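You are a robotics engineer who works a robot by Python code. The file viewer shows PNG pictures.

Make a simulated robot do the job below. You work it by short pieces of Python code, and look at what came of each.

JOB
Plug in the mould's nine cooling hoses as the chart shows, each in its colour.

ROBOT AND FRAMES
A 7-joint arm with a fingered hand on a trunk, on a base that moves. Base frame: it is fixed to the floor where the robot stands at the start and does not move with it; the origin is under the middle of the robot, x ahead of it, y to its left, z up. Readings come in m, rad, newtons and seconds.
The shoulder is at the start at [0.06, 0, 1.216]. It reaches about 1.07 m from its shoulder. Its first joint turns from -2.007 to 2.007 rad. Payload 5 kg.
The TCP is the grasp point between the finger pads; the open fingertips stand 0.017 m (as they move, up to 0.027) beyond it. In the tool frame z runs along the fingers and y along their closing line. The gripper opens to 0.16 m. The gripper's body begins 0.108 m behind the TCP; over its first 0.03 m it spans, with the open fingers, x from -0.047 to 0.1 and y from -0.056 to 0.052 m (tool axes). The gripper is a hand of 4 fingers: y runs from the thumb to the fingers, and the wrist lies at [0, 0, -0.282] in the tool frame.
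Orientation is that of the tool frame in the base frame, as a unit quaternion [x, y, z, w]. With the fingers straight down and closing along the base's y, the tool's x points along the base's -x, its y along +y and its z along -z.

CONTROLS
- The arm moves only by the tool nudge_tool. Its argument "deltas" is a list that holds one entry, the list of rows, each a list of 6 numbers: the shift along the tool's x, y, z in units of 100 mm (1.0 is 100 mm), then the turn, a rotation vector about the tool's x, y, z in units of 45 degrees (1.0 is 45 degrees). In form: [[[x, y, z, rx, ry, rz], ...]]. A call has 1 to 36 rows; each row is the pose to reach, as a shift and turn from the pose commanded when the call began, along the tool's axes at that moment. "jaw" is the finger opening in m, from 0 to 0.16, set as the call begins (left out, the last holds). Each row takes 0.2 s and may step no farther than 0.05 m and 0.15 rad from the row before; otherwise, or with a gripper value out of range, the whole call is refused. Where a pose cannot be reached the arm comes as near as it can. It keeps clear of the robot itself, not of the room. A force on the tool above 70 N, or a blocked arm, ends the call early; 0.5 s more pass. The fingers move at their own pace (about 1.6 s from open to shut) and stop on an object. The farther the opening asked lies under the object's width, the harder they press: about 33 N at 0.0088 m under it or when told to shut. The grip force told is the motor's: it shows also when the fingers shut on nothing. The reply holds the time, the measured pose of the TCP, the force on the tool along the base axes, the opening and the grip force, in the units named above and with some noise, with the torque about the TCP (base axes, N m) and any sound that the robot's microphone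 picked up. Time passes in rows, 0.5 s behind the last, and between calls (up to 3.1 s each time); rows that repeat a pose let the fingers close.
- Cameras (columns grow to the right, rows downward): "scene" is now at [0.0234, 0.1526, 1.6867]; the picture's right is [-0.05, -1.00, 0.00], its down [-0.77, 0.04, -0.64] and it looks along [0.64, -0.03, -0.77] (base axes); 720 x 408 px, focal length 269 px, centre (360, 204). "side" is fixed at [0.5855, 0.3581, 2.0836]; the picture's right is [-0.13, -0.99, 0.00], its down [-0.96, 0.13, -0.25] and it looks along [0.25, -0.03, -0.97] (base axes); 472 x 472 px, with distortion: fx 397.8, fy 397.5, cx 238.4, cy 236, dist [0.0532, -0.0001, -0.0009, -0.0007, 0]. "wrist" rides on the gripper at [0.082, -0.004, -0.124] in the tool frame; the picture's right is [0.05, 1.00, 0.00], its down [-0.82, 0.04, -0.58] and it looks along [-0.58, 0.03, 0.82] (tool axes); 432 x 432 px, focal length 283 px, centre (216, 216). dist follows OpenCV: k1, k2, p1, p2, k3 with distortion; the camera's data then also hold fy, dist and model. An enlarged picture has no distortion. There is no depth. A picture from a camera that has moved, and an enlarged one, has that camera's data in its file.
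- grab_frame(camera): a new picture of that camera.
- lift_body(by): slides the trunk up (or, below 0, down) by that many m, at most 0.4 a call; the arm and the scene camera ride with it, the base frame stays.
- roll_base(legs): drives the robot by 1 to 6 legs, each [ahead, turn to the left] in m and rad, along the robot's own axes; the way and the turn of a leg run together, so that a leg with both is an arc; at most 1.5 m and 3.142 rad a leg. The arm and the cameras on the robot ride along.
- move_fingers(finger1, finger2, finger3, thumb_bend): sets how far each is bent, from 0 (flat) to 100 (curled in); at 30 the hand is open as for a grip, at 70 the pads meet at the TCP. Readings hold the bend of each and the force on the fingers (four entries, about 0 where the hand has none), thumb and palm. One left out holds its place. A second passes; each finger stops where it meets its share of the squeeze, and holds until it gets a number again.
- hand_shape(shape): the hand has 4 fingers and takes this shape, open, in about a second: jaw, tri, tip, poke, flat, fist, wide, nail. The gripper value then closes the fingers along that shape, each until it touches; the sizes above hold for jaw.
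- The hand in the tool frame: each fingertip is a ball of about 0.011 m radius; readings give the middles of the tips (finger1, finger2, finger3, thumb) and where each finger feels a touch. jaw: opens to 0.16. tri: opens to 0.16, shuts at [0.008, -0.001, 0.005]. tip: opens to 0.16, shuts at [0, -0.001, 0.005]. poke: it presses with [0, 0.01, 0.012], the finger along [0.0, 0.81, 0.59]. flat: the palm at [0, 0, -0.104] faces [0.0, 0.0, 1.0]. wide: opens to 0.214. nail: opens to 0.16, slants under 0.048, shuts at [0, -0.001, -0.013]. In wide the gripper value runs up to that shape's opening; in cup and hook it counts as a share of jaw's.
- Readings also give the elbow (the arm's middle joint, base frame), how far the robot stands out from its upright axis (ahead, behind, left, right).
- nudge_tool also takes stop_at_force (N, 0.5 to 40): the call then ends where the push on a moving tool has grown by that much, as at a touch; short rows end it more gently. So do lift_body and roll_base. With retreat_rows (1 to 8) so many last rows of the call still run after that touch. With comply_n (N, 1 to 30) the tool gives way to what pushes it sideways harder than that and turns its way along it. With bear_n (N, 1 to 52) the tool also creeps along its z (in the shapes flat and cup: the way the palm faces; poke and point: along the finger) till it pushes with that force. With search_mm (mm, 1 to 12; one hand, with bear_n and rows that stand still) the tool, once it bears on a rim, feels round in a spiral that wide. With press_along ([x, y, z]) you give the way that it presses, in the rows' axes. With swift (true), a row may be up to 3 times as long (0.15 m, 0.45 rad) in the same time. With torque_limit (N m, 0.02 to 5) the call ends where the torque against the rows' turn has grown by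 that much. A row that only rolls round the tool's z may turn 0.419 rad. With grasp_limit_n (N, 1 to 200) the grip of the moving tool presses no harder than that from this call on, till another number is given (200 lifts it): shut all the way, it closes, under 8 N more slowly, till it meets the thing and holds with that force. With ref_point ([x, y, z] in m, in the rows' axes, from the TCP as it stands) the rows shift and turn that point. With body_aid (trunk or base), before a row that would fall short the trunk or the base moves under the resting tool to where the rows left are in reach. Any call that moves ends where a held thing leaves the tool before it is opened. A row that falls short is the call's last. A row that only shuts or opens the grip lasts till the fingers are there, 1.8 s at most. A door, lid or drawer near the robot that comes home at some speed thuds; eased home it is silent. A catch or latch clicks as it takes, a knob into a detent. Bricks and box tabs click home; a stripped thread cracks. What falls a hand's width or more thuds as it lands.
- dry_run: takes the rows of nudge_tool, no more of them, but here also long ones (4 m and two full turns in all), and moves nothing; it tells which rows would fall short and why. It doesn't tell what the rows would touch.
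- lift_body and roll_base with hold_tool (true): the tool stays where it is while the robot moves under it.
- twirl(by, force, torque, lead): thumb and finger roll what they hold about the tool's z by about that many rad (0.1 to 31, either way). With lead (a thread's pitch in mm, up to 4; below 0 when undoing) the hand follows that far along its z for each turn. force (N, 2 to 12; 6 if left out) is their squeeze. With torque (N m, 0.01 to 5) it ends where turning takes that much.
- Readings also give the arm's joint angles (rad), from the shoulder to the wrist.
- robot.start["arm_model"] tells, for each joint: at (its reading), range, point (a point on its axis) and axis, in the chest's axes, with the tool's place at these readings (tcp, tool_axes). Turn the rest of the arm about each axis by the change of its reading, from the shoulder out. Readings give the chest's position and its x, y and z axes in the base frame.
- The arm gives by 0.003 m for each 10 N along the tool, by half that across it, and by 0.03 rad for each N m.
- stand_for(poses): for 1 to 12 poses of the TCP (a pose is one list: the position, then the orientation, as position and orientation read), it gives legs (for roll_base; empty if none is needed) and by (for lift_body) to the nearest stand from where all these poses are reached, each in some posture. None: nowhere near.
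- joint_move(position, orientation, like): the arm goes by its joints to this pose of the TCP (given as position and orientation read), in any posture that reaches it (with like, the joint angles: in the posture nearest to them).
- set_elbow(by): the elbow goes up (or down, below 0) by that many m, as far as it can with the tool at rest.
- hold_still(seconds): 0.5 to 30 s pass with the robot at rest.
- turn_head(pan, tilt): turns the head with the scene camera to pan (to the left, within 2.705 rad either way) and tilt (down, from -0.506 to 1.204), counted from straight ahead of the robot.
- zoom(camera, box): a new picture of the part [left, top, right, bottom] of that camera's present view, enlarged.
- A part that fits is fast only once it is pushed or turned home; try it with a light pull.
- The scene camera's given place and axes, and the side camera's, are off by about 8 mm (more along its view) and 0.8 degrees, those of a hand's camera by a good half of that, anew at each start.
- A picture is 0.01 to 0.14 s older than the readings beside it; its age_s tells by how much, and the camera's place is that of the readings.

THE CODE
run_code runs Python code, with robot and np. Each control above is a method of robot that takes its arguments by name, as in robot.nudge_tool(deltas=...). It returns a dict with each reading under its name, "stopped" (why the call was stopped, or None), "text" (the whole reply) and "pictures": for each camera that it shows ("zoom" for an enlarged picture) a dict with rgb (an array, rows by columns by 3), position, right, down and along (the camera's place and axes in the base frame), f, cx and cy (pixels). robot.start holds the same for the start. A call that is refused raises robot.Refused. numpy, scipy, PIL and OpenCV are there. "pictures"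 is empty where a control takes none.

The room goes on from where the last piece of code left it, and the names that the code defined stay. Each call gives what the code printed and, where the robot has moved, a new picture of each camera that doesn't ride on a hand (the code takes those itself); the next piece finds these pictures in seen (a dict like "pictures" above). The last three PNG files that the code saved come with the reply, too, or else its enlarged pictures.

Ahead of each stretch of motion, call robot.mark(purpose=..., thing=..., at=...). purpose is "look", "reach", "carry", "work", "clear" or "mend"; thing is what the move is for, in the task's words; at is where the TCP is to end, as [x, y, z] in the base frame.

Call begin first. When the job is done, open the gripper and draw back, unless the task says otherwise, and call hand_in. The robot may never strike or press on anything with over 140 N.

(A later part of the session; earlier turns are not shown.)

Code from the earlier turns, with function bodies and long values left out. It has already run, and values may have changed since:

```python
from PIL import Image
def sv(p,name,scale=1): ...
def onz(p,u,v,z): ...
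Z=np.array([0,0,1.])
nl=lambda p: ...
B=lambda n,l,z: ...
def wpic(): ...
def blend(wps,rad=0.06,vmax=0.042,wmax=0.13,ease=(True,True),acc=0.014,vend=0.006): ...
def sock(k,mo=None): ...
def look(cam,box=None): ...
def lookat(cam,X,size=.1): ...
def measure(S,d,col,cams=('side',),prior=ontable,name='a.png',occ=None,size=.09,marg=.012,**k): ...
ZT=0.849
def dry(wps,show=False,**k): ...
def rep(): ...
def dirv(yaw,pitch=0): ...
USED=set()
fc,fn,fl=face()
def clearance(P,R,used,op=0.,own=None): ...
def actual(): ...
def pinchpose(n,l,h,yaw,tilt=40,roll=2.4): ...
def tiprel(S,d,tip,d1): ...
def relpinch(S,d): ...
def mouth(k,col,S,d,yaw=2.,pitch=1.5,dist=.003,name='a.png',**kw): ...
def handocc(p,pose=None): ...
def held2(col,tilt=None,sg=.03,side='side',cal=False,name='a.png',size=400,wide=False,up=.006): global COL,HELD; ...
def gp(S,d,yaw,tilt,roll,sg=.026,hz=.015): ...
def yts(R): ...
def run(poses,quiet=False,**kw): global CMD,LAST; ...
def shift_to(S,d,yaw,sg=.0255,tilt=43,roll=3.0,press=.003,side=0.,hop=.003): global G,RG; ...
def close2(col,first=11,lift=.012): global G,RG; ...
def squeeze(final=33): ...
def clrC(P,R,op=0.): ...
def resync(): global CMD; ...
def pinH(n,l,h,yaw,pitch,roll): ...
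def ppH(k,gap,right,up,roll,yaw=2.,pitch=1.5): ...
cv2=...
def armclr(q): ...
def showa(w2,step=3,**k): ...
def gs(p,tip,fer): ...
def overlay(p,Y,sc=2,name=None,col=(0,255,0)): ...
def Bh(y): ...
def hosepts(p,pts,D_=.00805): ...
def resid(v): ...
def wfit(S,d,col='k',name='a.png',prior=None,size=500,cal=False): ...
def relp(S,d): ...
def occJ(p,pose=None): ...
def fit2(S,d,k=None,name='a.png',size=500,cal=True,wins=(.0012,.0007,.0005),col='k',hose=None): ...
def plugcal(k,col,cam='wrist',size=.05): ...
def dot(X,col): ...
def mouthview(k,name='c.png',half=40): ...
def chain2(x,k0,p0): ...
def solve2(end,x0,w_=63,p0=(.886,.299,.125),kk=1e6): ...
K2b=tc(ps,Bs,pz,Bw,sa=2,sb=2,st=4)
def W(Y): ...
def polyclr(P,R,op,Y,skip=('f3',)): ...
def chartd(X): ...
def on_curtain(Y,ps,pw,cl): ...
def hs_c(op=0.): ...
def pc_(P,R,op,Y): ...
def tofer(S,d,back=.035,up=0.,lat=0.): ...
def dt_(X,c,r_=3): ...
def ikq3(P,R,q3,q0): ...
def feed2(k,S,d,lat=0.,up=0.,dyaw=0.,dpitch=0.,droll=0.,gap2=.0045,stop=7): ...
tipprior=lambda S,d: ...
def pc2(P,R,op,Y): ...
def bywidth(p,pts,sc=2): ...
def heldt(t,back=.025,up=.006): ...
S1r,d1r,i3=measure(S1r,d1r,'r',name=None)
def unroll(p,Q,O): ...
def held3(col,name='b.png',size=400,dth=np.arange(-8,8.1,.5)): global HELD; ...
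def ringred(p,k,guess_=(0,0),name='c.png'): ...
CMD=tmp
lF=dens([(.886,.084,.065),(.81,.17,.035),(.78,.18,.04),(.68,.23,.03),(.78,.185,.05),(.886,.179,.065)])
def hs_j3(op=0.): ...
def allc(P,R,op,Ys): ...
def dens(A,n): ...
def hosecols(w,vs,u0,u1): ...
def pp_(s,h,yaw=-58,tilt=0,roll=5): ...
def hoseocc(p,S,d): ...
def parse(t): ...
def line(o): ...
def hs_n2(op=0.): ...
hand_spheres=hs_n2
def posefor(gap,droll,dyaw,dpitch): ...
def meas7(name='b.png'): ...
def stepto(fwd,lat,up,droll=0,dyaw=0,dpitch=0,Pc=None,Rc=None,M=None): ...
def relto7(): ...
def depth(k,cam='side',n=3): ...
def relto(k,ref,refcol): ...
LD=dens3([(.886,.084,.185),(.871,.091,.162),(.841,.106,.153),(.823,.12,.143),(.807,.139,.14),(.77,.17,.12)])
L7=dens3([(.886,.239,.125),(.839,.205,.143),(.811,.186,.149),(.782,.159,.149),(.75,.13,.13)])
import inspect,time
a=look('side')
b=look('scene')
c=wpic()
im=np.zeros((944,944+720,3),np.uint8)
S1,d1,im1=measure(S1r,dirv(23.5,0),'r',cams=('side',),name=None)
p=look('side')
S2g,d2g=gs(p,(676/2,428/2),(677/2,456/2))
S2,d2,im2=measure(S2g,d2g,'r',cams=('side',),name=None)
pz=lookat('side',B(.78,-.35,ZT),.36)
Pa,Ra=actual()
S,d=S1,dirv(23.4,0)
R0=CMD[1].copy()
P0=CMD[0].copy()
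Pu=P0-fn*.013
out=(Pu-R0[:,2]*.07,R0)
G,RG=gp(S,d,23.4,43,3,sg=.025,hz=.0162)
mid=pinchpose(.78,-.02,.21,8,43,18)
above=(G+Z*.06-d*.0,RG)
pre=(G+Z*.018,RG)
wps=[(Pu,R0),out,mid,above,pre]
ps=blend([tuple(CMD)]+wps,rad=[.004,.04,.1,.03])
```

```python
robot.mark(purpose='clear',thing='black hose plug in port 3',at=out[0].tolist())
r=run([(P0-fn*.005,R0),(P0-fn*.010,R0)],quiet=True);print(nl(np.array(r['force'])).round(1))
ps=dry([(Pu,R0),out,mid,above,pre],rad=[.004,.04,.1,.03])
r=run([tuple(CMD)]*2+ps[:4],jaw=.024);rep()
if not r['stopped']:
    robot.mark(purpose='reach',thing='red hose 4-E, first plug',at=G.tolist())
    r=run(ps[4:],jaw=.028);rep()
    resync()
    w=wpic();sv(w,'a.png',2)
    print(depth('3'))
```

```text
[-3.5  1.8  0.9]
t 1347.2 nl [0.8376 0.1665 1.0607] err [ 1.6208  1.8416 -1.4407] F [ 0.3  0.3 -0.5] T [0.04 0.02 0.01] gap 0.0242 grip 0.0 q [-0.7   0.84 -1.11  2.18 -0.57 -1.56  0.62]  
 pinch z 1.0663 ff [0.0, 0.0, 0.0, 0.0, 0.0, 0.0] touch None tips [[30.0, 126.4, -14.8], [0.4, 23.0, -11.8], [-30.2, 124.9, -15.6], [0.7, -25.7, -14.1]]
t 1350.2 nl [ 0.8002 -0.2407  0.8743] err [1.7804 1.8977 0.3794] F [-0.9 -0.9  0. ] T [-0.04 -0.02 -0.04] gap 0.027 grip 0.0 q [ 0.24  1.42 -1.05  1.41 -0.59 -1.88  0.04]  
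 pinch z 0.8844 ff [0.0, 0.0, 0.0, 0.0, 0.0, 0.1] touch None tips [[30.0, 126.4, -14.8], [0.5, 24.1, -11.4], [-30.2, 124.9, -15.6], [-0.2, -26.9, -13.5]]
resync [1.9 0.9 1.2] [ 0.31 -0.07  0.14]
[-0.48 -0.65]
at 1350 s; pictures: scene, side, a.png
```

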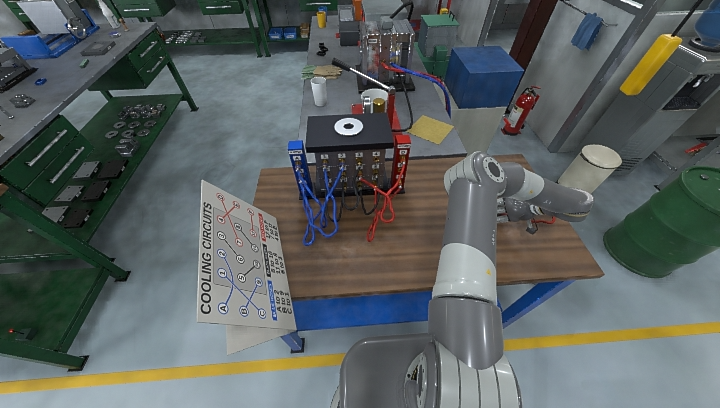

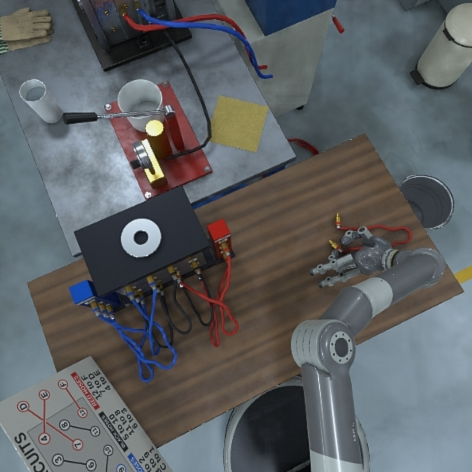

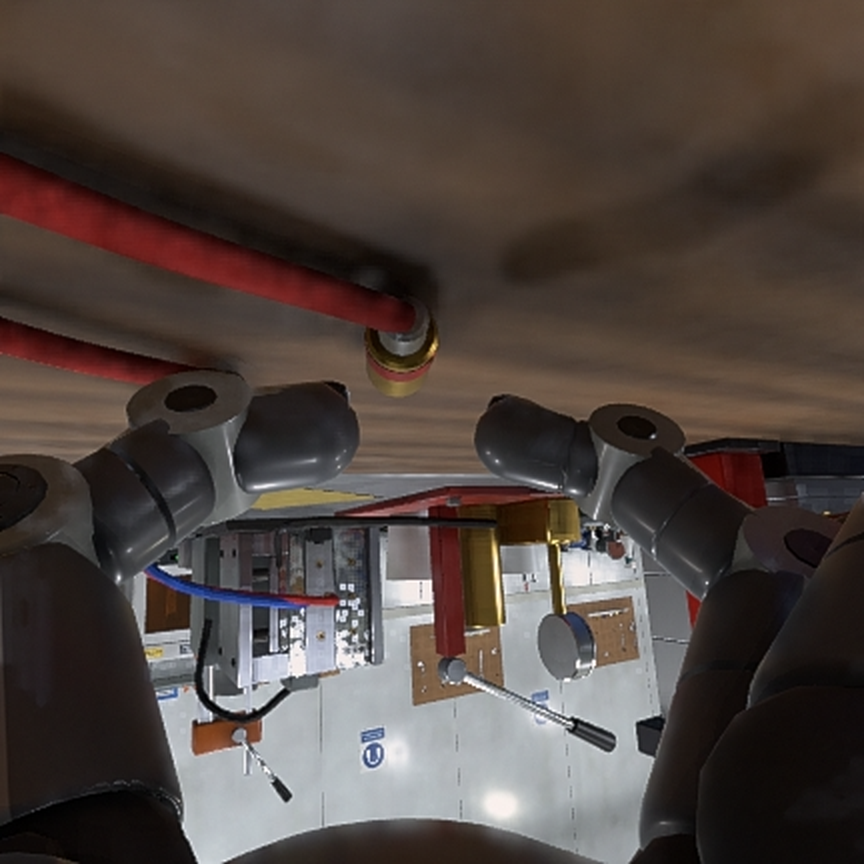

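```python
for k in ['1','2','3','5','6','7','8','9','10','11','12','A','B','C','D','F']:
    try: print(k,depth(k))
    except Exception as e: print(k,e)
pa=lookat('side',B(.82,.17,ZT+.1),.26);pb=lookat('scene',B(.84,.17,ZT+.1),.30)
ia=overlay(pa,np.vstack([LD,L7]),sc=2);ib=overlay(pb,np.vstack([LD,L7]),sc=2)
Image.fromarray(np.hstack([cv2.resize(ia,(900,900)),cv2.resize(ib,(int(900*ib.shape[1]/ib.shape[0]),900))])).save('b.png')
Sm,dm,im=measure(S1,d1,'r',cams=('side','wrist'),occ=lambda p:handocc(p,actual()),name='a.png')
relpinch(Sm,dm)
```

```text
1 [0.25 0.3 ]
2 [0.45 0.55]
3 [-0.47 -0.65]
5 [1.3 1.1]
6 [0.87 0.67]
7 [-1.8 -0.3]
8 [0.7 0.5]
9 [0.75 0.8 ]
10 [0.95 0.85]
11 [-0.65  1.38]
12 [-0.05  2.95]
A [0.15 0.25]
B [1.75 1.8 ]
C [0.8  0.85]
D [0.3  0.35]
F [2.5  2.35]
plug [ 0.8138 -0.2386  0.8585] (25.9, -4.5) 508
pinch back 24.4 left 1.3 up 23.8 | tilt 47.9 yaw -0.4
at 1350 s; pictures: a.png
```

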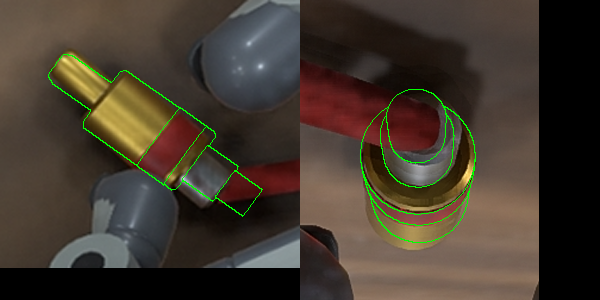

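View b.png

```text
The path b.png is not an absolute path, it should start with `/`. Maybe you meant /b.png?
```

```python
import os;print(os.getcwd())
ims=[cv2.resize(lookat(c,sock(k)-fn*.012,.06)['rgb'],(400,400)) for c in ('side','scene') for k in ('B','F','12','C')]
Image.fromarray(np.vstack([np.hstack(ims[:4]),np.hstack(ims[4:])])).save('c.png')
Image.open('b.png').save('d.png')
```

```text
/workdir/runs/start0
at 1350 s; pictures: c.png
```

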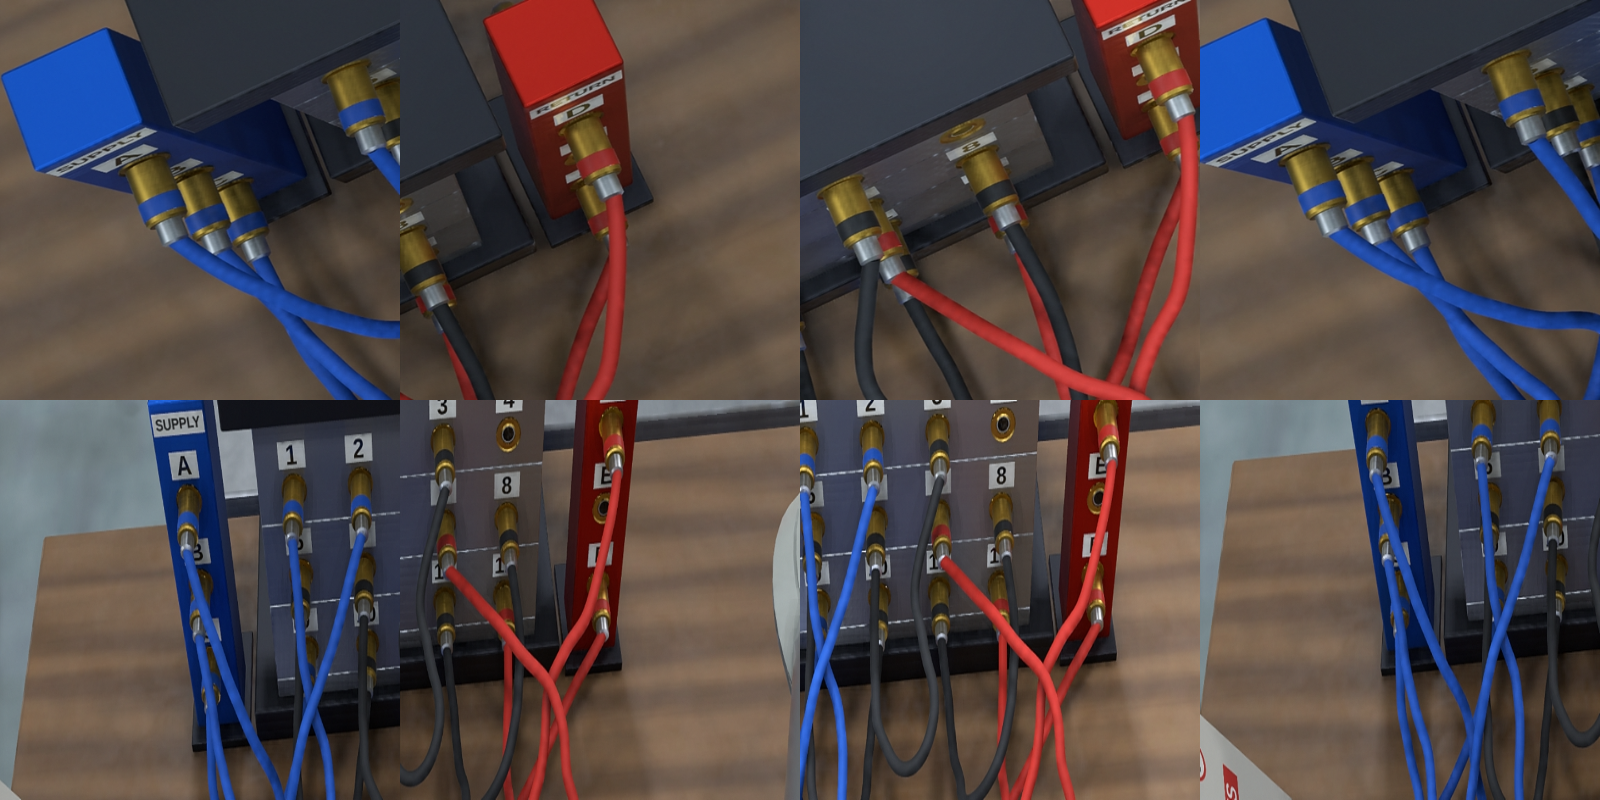

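```python
Sm,dm,im=measure(S1,d1,'r',cams=('side',),occ=lambda p:handocc(p,actual())+hoseocc(p,S1,d1),name=None)
relpinch(Sm,dm)
S,d=S1,dirv(23.4,0)
r=shift_to(S,d,23.4,sg=.025,tilt=43,roll=3.0,press=.0055)
print(nl(np.array(r['force'])).round(1))
Sm,dm,im=measure(S1,d1,'r',cams=('side',),occ=lambda p:handocc(p,actual())+hoseocc(p,S1,d1),name=None)
relpinch(Sm,dm)
w=wpic();Image.fromarray(np.hstack([cv2.resize(w['rgb'],(800,800)),cv2.resize(im,(800,800))])).save('a.png')
```

```text
plug [ 0.8145 -0.2389  0.8581] (22.1, 0.3) 23
pinch back 22.8 left 0.3 up 26.2 | tilt 42.6 yaw -3.7
t 1351.7 nl [ 0.8002 -0.245   0.8547] err [ 1.7487 -1.959   4.2794] F [ 3.4 -0.7 15.3] T [0.19 0.36 0.03] gap 0.0284 grip 0.0 q [ 0.24  1.48 -1.06  1.38 -0.55 -1.88  0.04]  
 pinch z 0.8640 ff [4.6, 0.0, 0.0, 0.0, 9.2, 0.0] touch [[0.0356, 0.1256, -0.0099], None, None, [0.0073, -0.0265, -0.0041]] tips [[29.5, 127.3, -16.7], [0.5, 24.1, -11.4], [-30.2, 124.9, -15.6], [0.2, -26.2, -14.7]]
[ 3.4 -0.7 15.3]
plug [ 0.8145 -0.2389  0.858 ] (22.2, 0.3) 43
pinch back 24.3 left -2.4 up 6.2 | tilt 42.3 yaw -3.4
at 1352 s; pictures: scene, side, a.png
```

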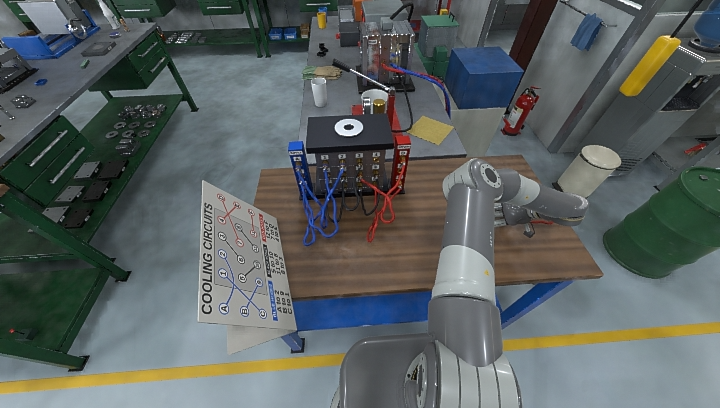

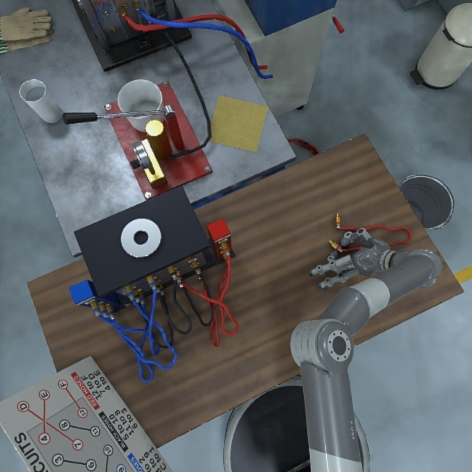

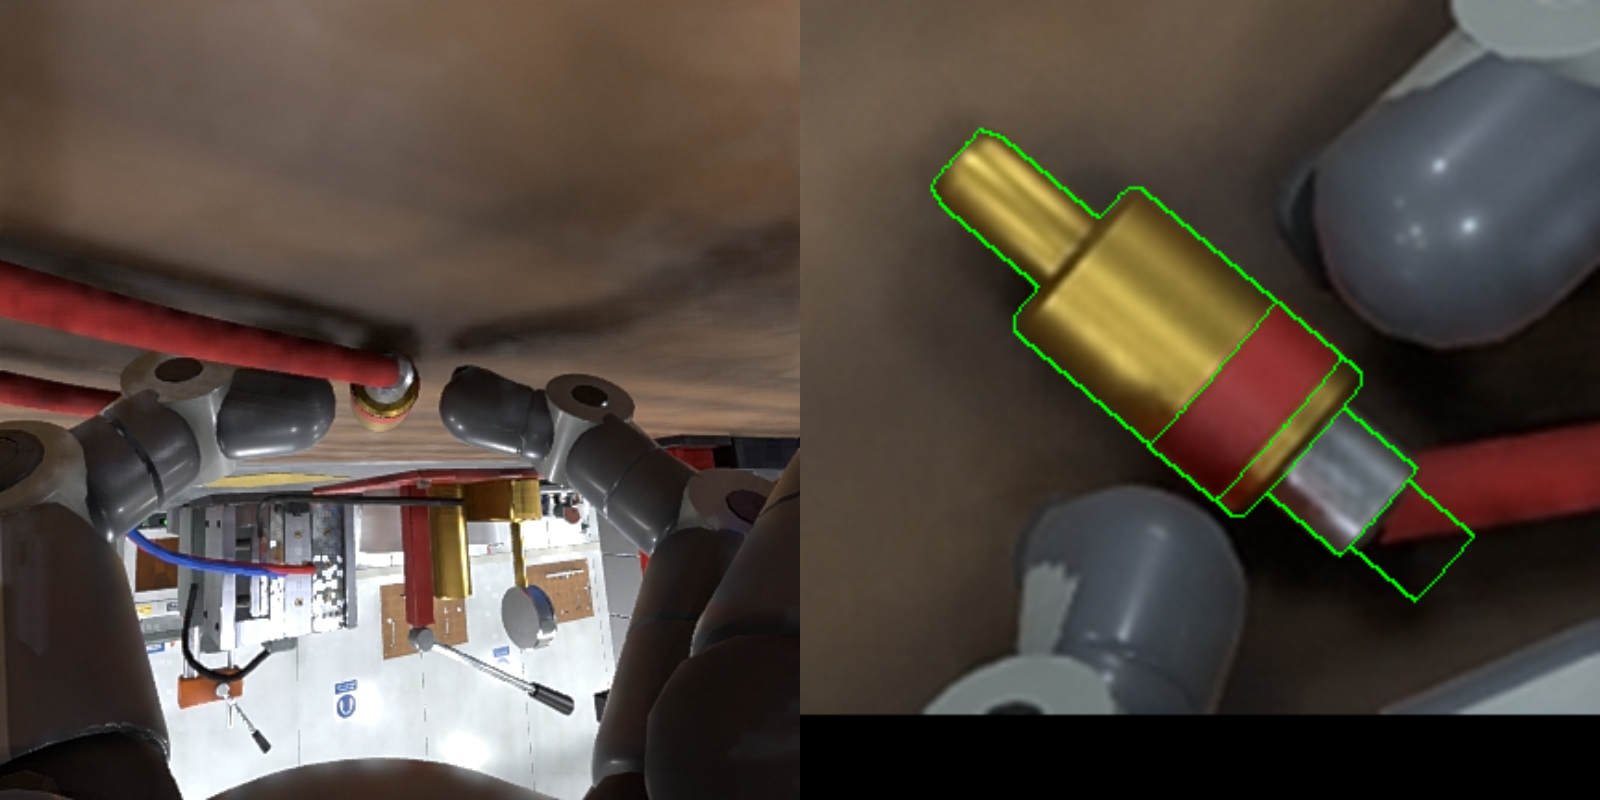

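```python
ok=close2('r',first=12,lift=.014);print(ok)
if ok:
    print(squeeze())
S,d,im=held2('r',tilt=38,sg=.025,wide=True,name=None)
w=wpic();Image.fromarray(np.hstack([cv2.resize(w['rgb'],(600,600)),cv2.resize(im,(int(600*im.shape[1]/im.shape[0]),600))])).save('a.png')
```

```text
pinch z 0.8640 ff [5.8, 5.1, 0.0, 0.0, 13.2, 0.0] touch [[0.0354, 0.1252, -0.0102], [0.0023, 0.0068, -0.0114], None, [0.0048, -0.0178, -0.0062]] tips [[29.9, 125.0, -16.0], [0.0, 13.3, -13.6], [-30.2, 120.7, -11.1], [0.0, -21.4, -15.0]]
gap 0.0132 g 12.0
 pinch z 0.8733 ff [2.9, 5.8, 0.0, 0.0, 6.3, 0.1] touch [[0.0361, 0.1131, -0.0001], [0.0017, 0.0054, -0.0111], None, [0.0005, -0.0106, -0.0113]] tips [[30.1, 114.1, -5.8], [-0.1, 14.4, -11.6], [-30.4, 97.5, 3.8], [0.2, -19.5, -13.4]]
gap 0.0103 g 9.8 None
True
 pinch z 0.8740 ff [4.3, 26.9, 0.1, 0.0, 27.2, 0.0] touch [[0.0363, 0.1093, 0.0021], [-0.0021, 0.0074, -0.0048], None, [-0.0011, -0.011, -0.0049]] tips [[30.3, 110.6, -4.2], [0.6, 13.7, -10.5], [-29.9, 94.9, 4.4], [0.5, -18.8, -14.5]]
gap 0.0081 g 33.1 None
 pinch z 0.8739 ff [0.0, 26.9, 0.1, 0.0, 27.2, 0.1] touch [None, [-0.002, 0.007, -0.0049], None, [-0.001, -0.0111, -0.0047]] tips [[30.2, 127.3, -18.2], [0.6, 13.7, -10.5], [-30.0, 124.2, -14.9], [0.5, -18.8, -14.5]]
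True
plug [ 0.8135 -0.2369  0.8686] (29.0, 1.2) (31.7, -5.0, 0.7, -0.5, 'alt', 25.3) (29.7, 0.8, -0.2, -0.0) | back 26.2 up 5.0, y -1.2, tilt 42.1 yaw 3.4
at 1356 s; pictures: scene, side, a.png
```

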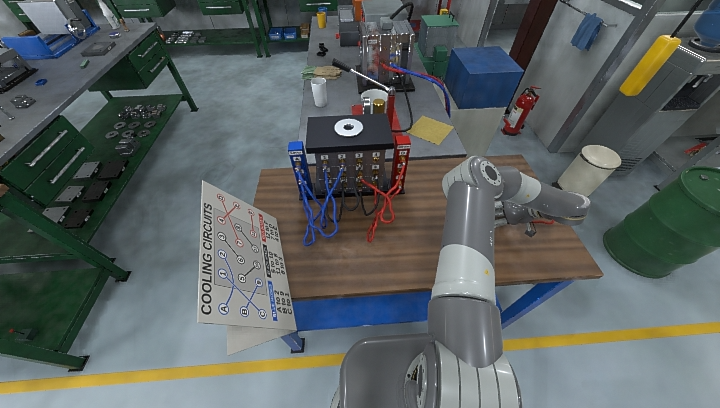

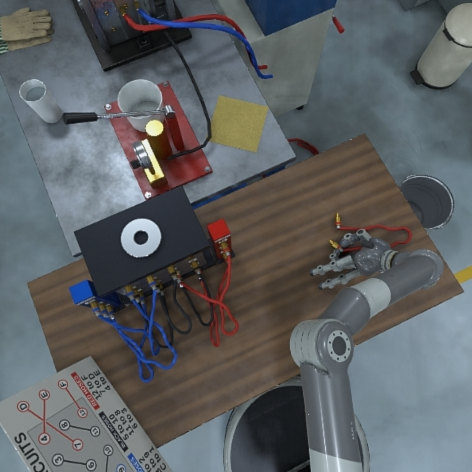

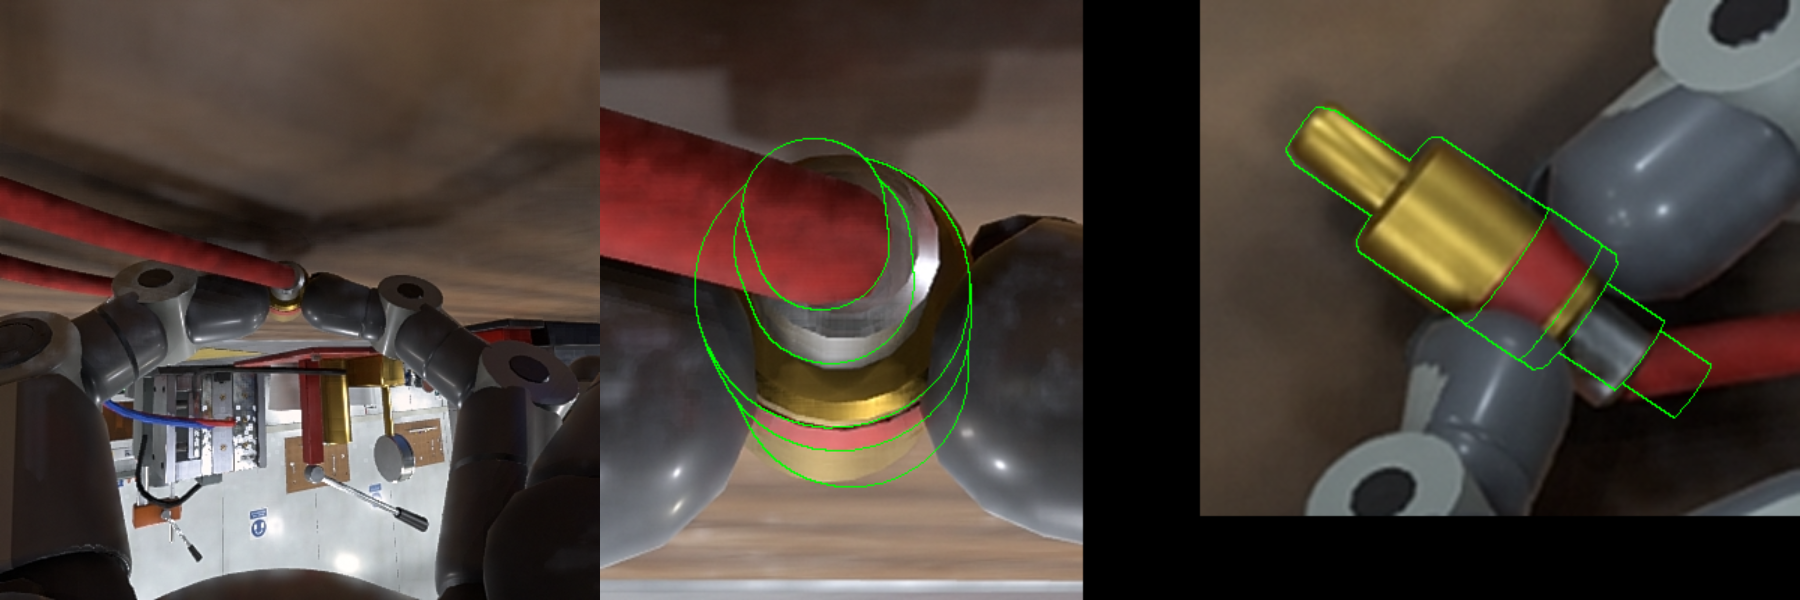

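View /workdir/runs/start0/b.png

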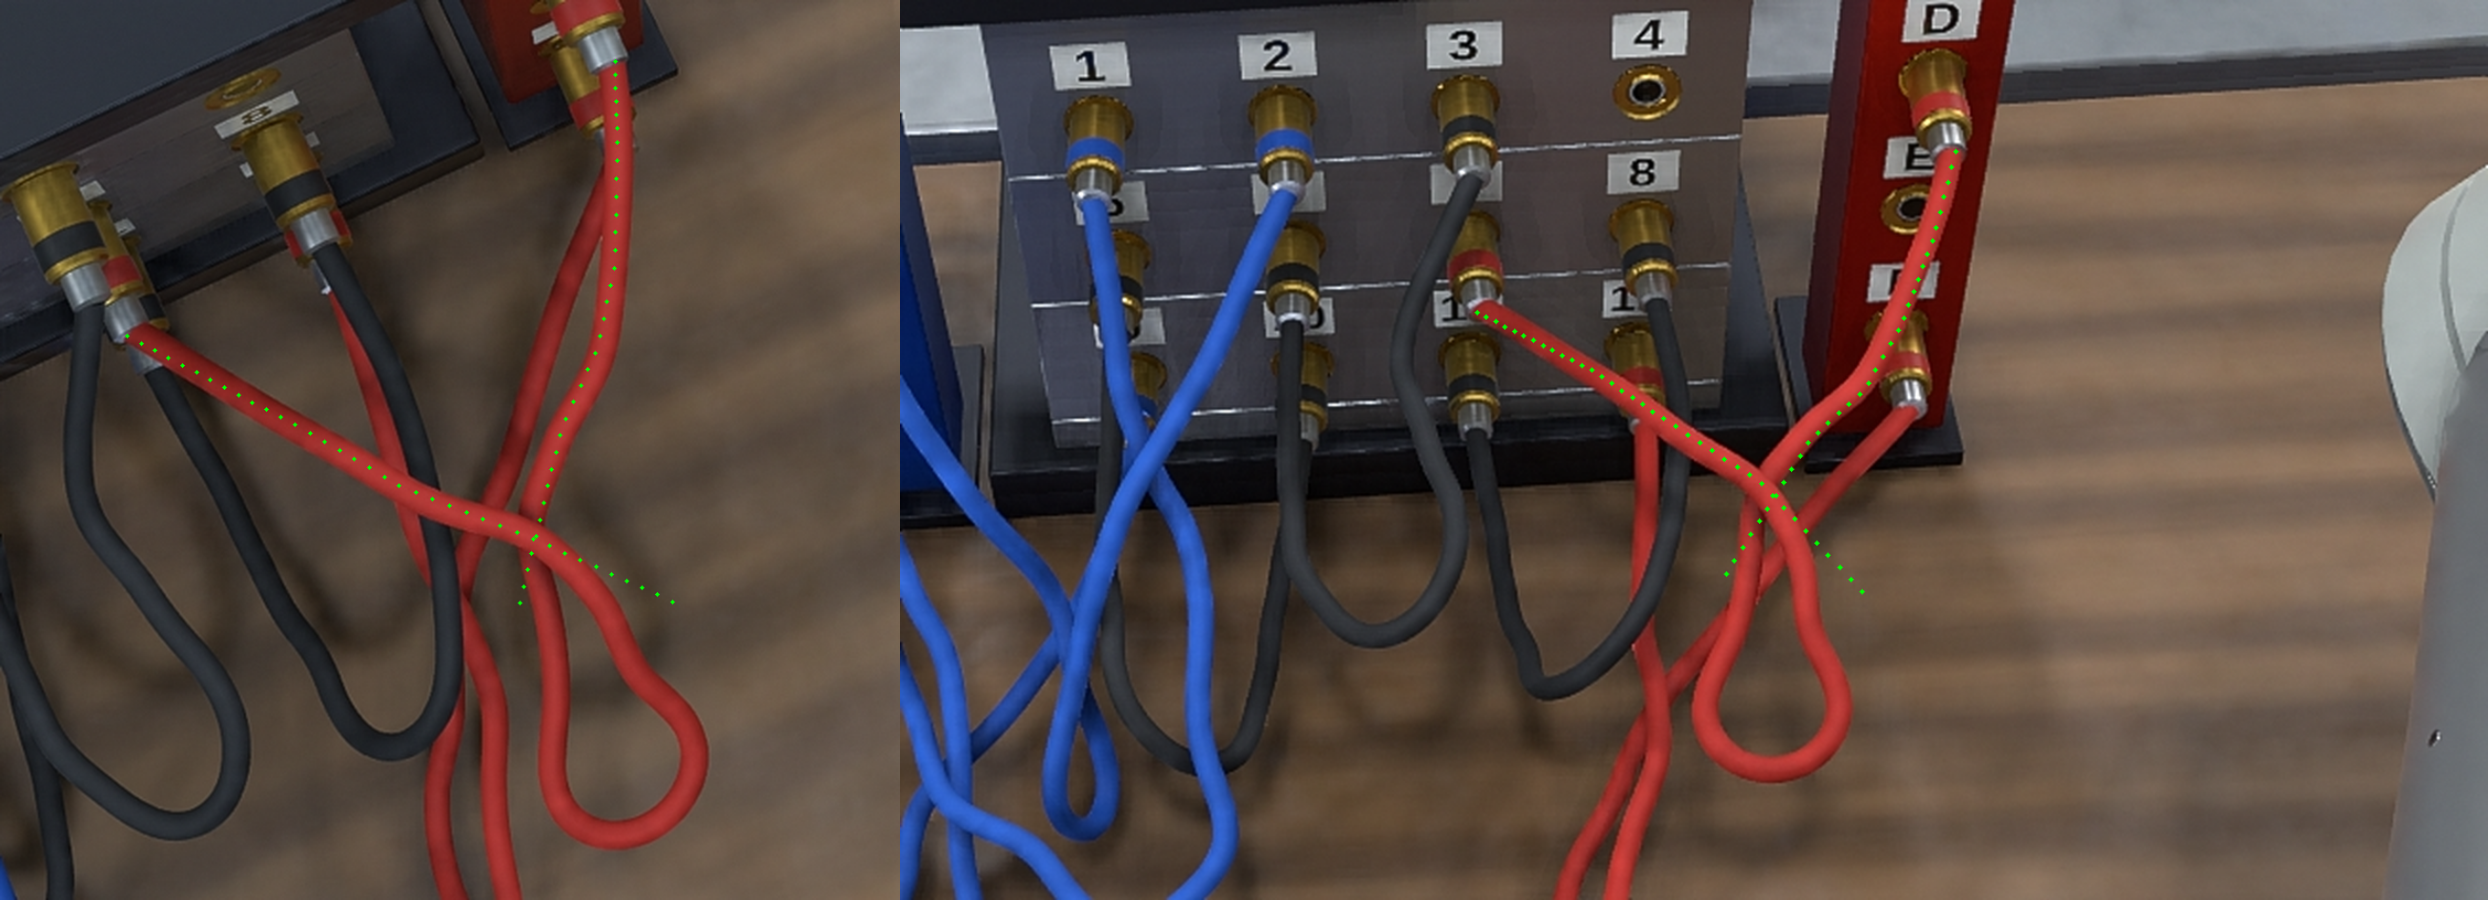

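```python
HELD=heldt(42,.026,.005)
print(np.round(LD[::4],3).tolist());print(np.round(L7[::4],3).tolist());print(np.round(K2b[::4],3).tolist());print(np.round(lF[::4],3).tolist())
Ys=[LD,L7,K2b,lF]
for roll in (10,20,30,40,90,100):
    for gap in (0.002,.018,.035):
        P,R=ppH('E',gap,0,0,roll,yaw=3,pitch=1)
        c=clearance(P,R,USED,0)[:3]
        print(roll,gap,[(round(x[0]*1e3),str(x[1])) for x in c],[pc2(P,R,0,Y) for Y in Ys])
P,R=ppH('E',.002,0,0,20,yaw=3,pitch=1);nm,H=hand_spheres(0)
X=nl(P+H[:,:3]@R.T)-[0,0,ZT] if False else np.array([nl(x) for x in P+H[:,:3]@R.T])-[0,0,ZT]
for n_,x,r_ in zip(nm,X,H[:,3]):
    pass
from collections import OrderedDict
dd=OrderedDict()
for n_,x,r_ in zip(nm,X,H[:,3]): dd.setdefault(str(n_),[]).append(np.r_[x,r_])
for k_,v in dd.items(): print(k_,len(v),np.round(v[0],3),np.round(v[len(v)//2],3),np.round(v[-1],3))
```

```text
[[0.886, 0.084, 0.185], [0.875, 0.089, 0.169], [0.861, 0.096, 0.159], [0.844, 0.105, 0.154], [0.829, 0.116, 0.146], [0.815, 0.129, 0.142], [0.802, 0.143, 0.137], [0.788, 0.155, 0.13], [0.774, 0.167, 0.122]]
[[0.886, 0.239, 0.125], [0.871, 0.228, 0.131], [0.855, 0.217, 0.137], [0.84, 0.205, 0.143], [0.823, 0.194, 0.146], [0.807, 0.183, 0.149], [0.793, 0.169, 0.149], [0.778, 0.156, 0.147], [0.765, 0.143, 0.139], [0.751, 0.131, 0.131]]
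[[0.882, 0.241, 0.068], [0.864, 0.241, 0.06], [0.844, 0.239, 0.058], [0.824, 0.238, 0.058], [0.803, 0.237, 0.063], [0.783, 0.233, 0.075], [0.762, 0.231, 0.084], [0.749, 0.216, 0.104], [0.758, 0.2, 0.12], [0.774, 0.192, 0.125], [0.792, 0.186, 0.126], [0.81, 0.182, 0.127], [0.829, 0.18, 0.124], [0.849, 0.179, 0.123], [0.867, 0.179, 0.126]]
[[0.886, 0.084, 0.065], [0.873, 0.098, 0.06], [0.86, 0.113, 0.055], [0.848, 0.127, 0.05], [0.835, 0.142, 0.045], [0.822, 0.156, 0.04], [0.809, 0.17, 0.035], [0.79, 0.177, 0.038], [0.772, 0.184, 0.039], [0.754, 0.193, 0.037], [0.736, 0.202, 0.036], [0.718, 0.211, 0.034], [0.7, 0.22, 0.032], [0.683, 0.229, 0.03], [0.695, 0.223, 0.033], [0.713, 0.215, 0.037], [0.731, 0.207, 0.04], [0.749, 0.199, 0.044], [0.767, 0.191, 0.047], [0.786, 0.185, 0.051], [0.805, 0.184, 0.054], [0.825, 0.182, 0.056], [0.845, 0.181, 0.059], [0.865, 0.18, 0.062], [0.884, 0.179, 0.065]]
10 0.002 [(4, 'f3-face'), (15, 'th-mfR'), (18, 'f3-3')] [(16, 'f1'), (-2, 'f1'), (5, 'f1d'), (49, 'th')]
10 0.018 [(18, 'f3-3'), (20, 'f3-face'), (31, 'f1-8')] [(12, 'f1'), (-8, 'f1'), (5, 'f1d'), (49, 'th')]
10 0.035 [(22, 'f3-3'), (37, 'f3-face'), (39, 'f3-8')] [(6, 'f2'), (-10, 'f1'), (1, 'f1d'), (53, 'th')]
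20 0.002 [(4, 'f3-face'), (15, 'th-mfR'), (25, 'f3d-top')] [(17, 'f2'), (8, 'f1'), (21, 'f1d'), (46, 'th')]
20 0.018 [(20, 'f3-face'), (27, 'f3-3'), (31, 'th-mfR')] [(10, 'f2'), (1, 'f1'), (20, 'f1d'), (46, 'th')]
20 0.035 [(32, 'f3-3'), (37, 'f3-face'), (38, 'f2d-D')] [(3, 'f2'), (-3, 'f1'), (17, 'f1d'), (50, 'th')]
30 0.002 [(4, 'f3-face'), (12, 'f3d-top'), (15, 'th-mfR')] [(11, 'f2'), (27, 'f1'), (36, 'f1'), (43, 'thd')]
30 0.018 [(20, 'f3-face'), (21, 'f3-top'), (25, 'f2-D')] [(5, 'f2'), (21, 'f1'), (37, 'f1d'), (43, 'th')]
30 0.035 [(32, 'f2d-D'), (34, 'f3-top'), (37, 'f3-face')] [(-1, 'f2'), (14, 'f1d'), (34, 'f1d'), (47, 'th')]
40 0.002 [(-1, 'f3-top'), (3, 'f3-face'), (9, 'f2-D')] [(5, 'f2'), (46, 'f1d'), (52, 'f1'), (36, 'thd')]
40 0.018 [(11, 'f3-top'), (17, 'f2-D'), (19, 'f3-face')] [(1, 'f2'), (39, 'f1d'), (54, 'f1d'), (38, 'thd')]
40 0.035 [(27, 'f3-top'), (27, 'f2d-D'), (36, 'f3-face')] [(-7, 'f2'), (32, 'f1d'), (51, 'f1d'), (44, 'th')]
90 0.002 [(2, 'f2-D'), (3, 'th-F'), (3, 'f3-mfR')] [(2, 'f2d'), (57, 'cam'), (85, 'f2'), (5, 'thd')]
90 0.018 [(7, 'f2-D'), (7, 'th-F'), (16, 'f3-mfR')] [(-1, 'f2d'), (57, 'cam'), (84, 'f2'), (9, 'th')]
90 0.035 [(15, 'thd-F'), (16, 'f2d-D'), (32, 'f3-mfR')] [(4, 'f2'), (60, 'cam'), (85, 'f2'), (18, 'thd')]
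100 0.002 [(-3, 'th-F'), (8, 'f2-D'), (15, 'thd-mfR')] [(8, 'f2d'), (57, 'cam'), (86, 'th'), (-2, 'th')]
100 0.018 [(2, 'th-F'), (12, 'f2-D'), (23, 'f3-mfR')] [(5, 'f2d'), (57, 'cam'), (84, 'th'), (5, 'th')]
100 0.035 [(10, 'thd-F'), (20, 'f2-D'), (37, 'f3-mfR')] [(9, 'f2'), (60, 'cam'), (84, 'th'), (14, 'thd')]
f2 30 [0.895 0.096 0.133 0.011] [0.867 0.128 0.175 0.012] [0.831 0.094 0.207 0.013]
th 30 [0.895 0.065 0.124 0.012] [0.87  0.012 0.137 0.016] [0.828 0.016 0.186 0.02 ]
f1 26 [0.809 0.1   0.187 0.01 ] [0.837 0.155 0.171 0.01 ] [0.864 0.205 0.155 0.01 ]
f3 26 [0.853 0.088 0.226 0.01 ] [0.882 0.143 0.209 0.01 ] [0.908 0.193 0.194 0.01 ]
cam 12 [0.76  0.063 0.152 0.027] [0.775 0.057 0.177 0.027] [0.787 0.052 0.198 0.027]
palm 34 [0.829 0.021 0.218 0.032] [0.81  0.072 0.221 0.032] [0.799 0.028 0.192 0.032]
wrist 24 [0.79  0.038 0.238 0.04 ] [0.751 0.022 0.277 0.043] [0.716 0.007 0.313 0.045]
f1d 28 [0.861 0.191 0.171 0.001] [0.846 0.195 0.157 0.001] [0.843 0.193 0.159 0.001]
f1p 28 [0.848 0.165 0.18  0.001] [0.831 0.169 0.165 0.001] [0.828 0.167 0.168 0.001]
f3d 28 [0.906 0.179 0.209 0.001] [0.89  0.184 0.196 0.001] [0.888 0.182 0.198 0.001]
f3p 28 [0.892 0.153 0.219 0.001] [0.875 0.158 0.204 0.001] [0.872 0.156 0.206 0.001]
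f2d 28 [0.897 0.123 0.156 0.001] [0.881 0.127 0.142 0.001] [0.879 0.126 0.144 0.001]
thd 28 [0.9   0.048 0.133 0.001] [0.881 0.053 0.116 0.001] [0.878 0.051 0.119 0.001]
at 1356 s; pictures: none, as the robot has not moved
```

```python
for roll in (84,88,92,96):
  for yaw in (0,3):
    P,R=ppH('E',0.0,0,0,roll,yaw=yaw,pitch=0)
    c=clearance(P,R,USED,0)[:4]
    print(roll,yaw,[(round(x[0]*1e3,1),str(x[1])) for x in c],[pc2(P,R,0,Y) for Y in (LD,lF)])
w1=pinH(.80,-.20,.06,18,0,12)
w2=pinH(.82,-.08,.115,8,0,55)
w3=ppH('E',.045,.05,0,88,yaw=2,pitch=0)
w4=ppH('E',.035,.012,0,92,yaw=2,pitch=0)
showa([w1,w2,w3,w4],step=2,rad=.05,vmax=.03)
for P,R in blend([tuple(CMD),w1,w2,w3,w4],rad=.05,vmax=.03)[::2]: print(allc(P,R,0,[LD,lF]))
```

```text
84 0 [(np.float64(-2.5), 'f2-D'), (np.float64(1.9), 'f3-mfR'), (np.float64(5.2), 'th-F'), (np.float64(34.0), 'f1-top')] [(-1, 'f2'), (6, 'thd')]
84 3 [(np.float64(-2.0), 'f2-D'), (np.float64(1.0), 'f3-mfR'), (np.float64(6.0), 'th-F'), (np.float64(36.4), 'f1-top')] [(1, 'f2'), (7, 'thd')]
88 0 [(np.float64(-0.7), 'f2-D'), (np.float64(1.1), 'f3-mfR'), (np.float64(3.0), 'th-F'), (np.float64(38.4), 'f1-top')] [(1, 'f2d'), (5, 'thd')]
88 3 [(np.float64(0.0), 'f2-D'), (np.float64(0.2), 'f3-mfR'), (np.float64(3.7), 'th-F'), (np.float64(40.6), 'f1-top')] [(2, 'f2d'), (6, 'thd')]
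92 0 [(np.float64(0.8), 'th-F'), (np.float64(1.5), 'f2-D'), (np.float64(2.6), 'f3-mfR'), (np.float64(43.9), 'f1-top')] [(3, 'f2d'), (4, 'th')]
92 3 [(np.float64(1.5), 'th-F'), (np.float64(2.1), 'f3-mfR'), (np.float64(2.2), 'f2-D'), (np.float64(46.0), 'f1-top')] [(5, 'f2d'), (5, 'th')]
96 0 [(np.float64(-1.2), 'th-F'), (np.float64(3.6), 'f2-D'), (np.float64(7.4), 'f3-mfR'), (np.float64(44.3), 'th-bench')] [(5, 'f2d'), (0, 'th')]
96 3 [(np.float64(-0.6), 'th-F'), (np.float64(4.4), 'f2-D'), (np.float64(7.1), 'f3-mfR'), (np.float64(44.3), 'th-bench')] [(7, 'f2d'), (2, 'th')]
[ 0.793 -0.24   0.032] [ 0.21  1.43 -1.06  1.44 -0.57 -1.88  0.06  0.  ] (0.426, array([0.59, 0.02, 1.25])) (636, 'f1')
[ 0.8   -0.199  0.06 ] [ 0.13  1.34 -1.04  1.55 -0.62 -1.87  0.21  0.  ] (0.422, array([0.6 , 0.05, 1.28])) (598, 'f1')
[ 0.807 -0.16   0.079] [ 0.16  1.27 -0.95  1.54 -0.68 -1.93  0.43  0.  ] (0.429, array([0.59, 0.04, 1.31])) (574, 'f1')
[ 0.813 -0.121  0.097] [ 0.21  1.21 -0.82  1.54 -0.71 -1.99  0.64  0.  ] (0.437, array([0.58, 0.03, 1.33])) (562, 'f1')
[ 0.821 -0.082  0.111] [ 0.26  1.17 -0.68  1.55 -0.71 -2.05  0.82  0.  ] (0.444, array([0.57, 0.01, 1.34])) (557, 'f1')
[ 0.832 -0.038  0.119] [ 0.31  1.16 -0.52  1.57 -0.67 -2.08  0.96  0.  ] (0.449, array([0.57, 0.  , 1.34])) (552, 'f1')
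[0.846 0.008 0.123] [ 0.36  1.17 -0.35  1.6  -0.6  -2.11  1.07  0.  ] (0.452, array([ 0.57, -0.01,  1.33])) (528, 'cam')
[0.859 0.055 0.125] [ 0.35  1.19 -0.24  1.63 -0.54 -2.1   1.11  0.  ] (0.452, array([ 0.57, -0.01,  1.32])) (483, 'cam')
[0.862 0.067 0.125] [ 0.35  1.19 -0.22  1.63 -0.53 -2.1   1.11  0.  ] (0.451, array([ 0.57, -0.  ,  1.32])) (473, 'cam')
16 every row is in reach
((15, 'thd-bench'), [(239, 'f3'), (224, 'f3')])
((39, 'thd-bench'), [(184, 'f3'), (185, 'f3')])
((49, 'thd-bench'), [(148, 'f3'), (173, 'f3')])
((58, 'thd-bench'), [(126, 'f3'), (172, 'f1')])
((64, 'th-bench'), [(113, 'f3'), (163, 'f2')])
((58, 'th-bench'), [(99, 'f1'), (128, 'f2')])
((51, 'th-bench'), [(70, 'f2'), (82, 'th')])
((31, 'f2-D'), [(26, 'f2'), (35, 'th')])
at 1356 s; pictures: scene, side
```

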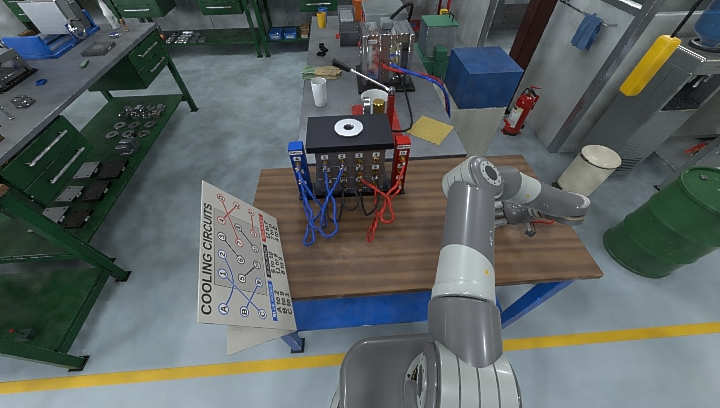

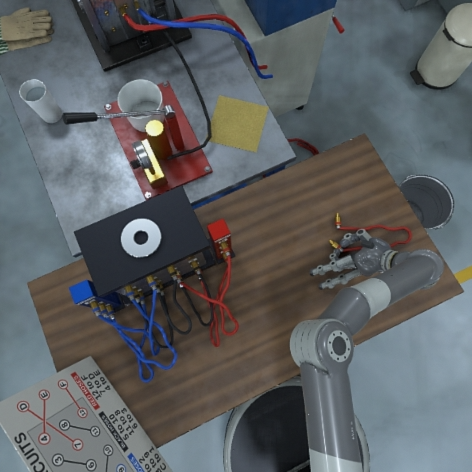

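```python
robot.mark(purpose='carry',thing='red hose 4-E, first plug to E',at=ppH('E',0,0,0,92,yaw=2,pitch=0)[0].tolist())
w1=pinH(.79,-.19,.05,18,0,8)
w2=pinH(.80,-.06,.095,10,0,45)
w3=pinH(.825,.02,.118,4,0,75)
r=run(dry([w1,w2,w3],rad=.05,vmax=.028));rep()
a=look('side');w=wpic();pz=lookat('side',B(.78,-.12,ZT),.3)
Image.fromarray(np.hstack([cv2.resize(w['rgb'],(800,800)),cv2.resize(pz['rgb'],(800,800))])).save('a.png')
```

```text
t 1359.3 nl [0.8346 0.0303 0.9643] err [ 1.608  -0.0797 -1.8417] F [-0.4 -0.4 -0.7] T [-0.04  0.01  0.04] gap 0.1342 grip 26.8 q [ 0.28  1.12 -0.43  1.7  -0.63 -2.06  0.94]  
 pinch z 0.9644 ff [0.0, 26.5, 0.0, 0.0, 27.4, 0.0] touch [None, [-0.0008, 0.0068, -0.0037], None, [-0.0005, -0.0106, -0.0043]] tips [[30.1, 127.3, -17.1], [0.6, 13.7, -10.5], [-30.4, 126.0, -17.1], [0.5, -18.8, -14.5]]
at 1359 s; pictures: scene, side, a.png
```

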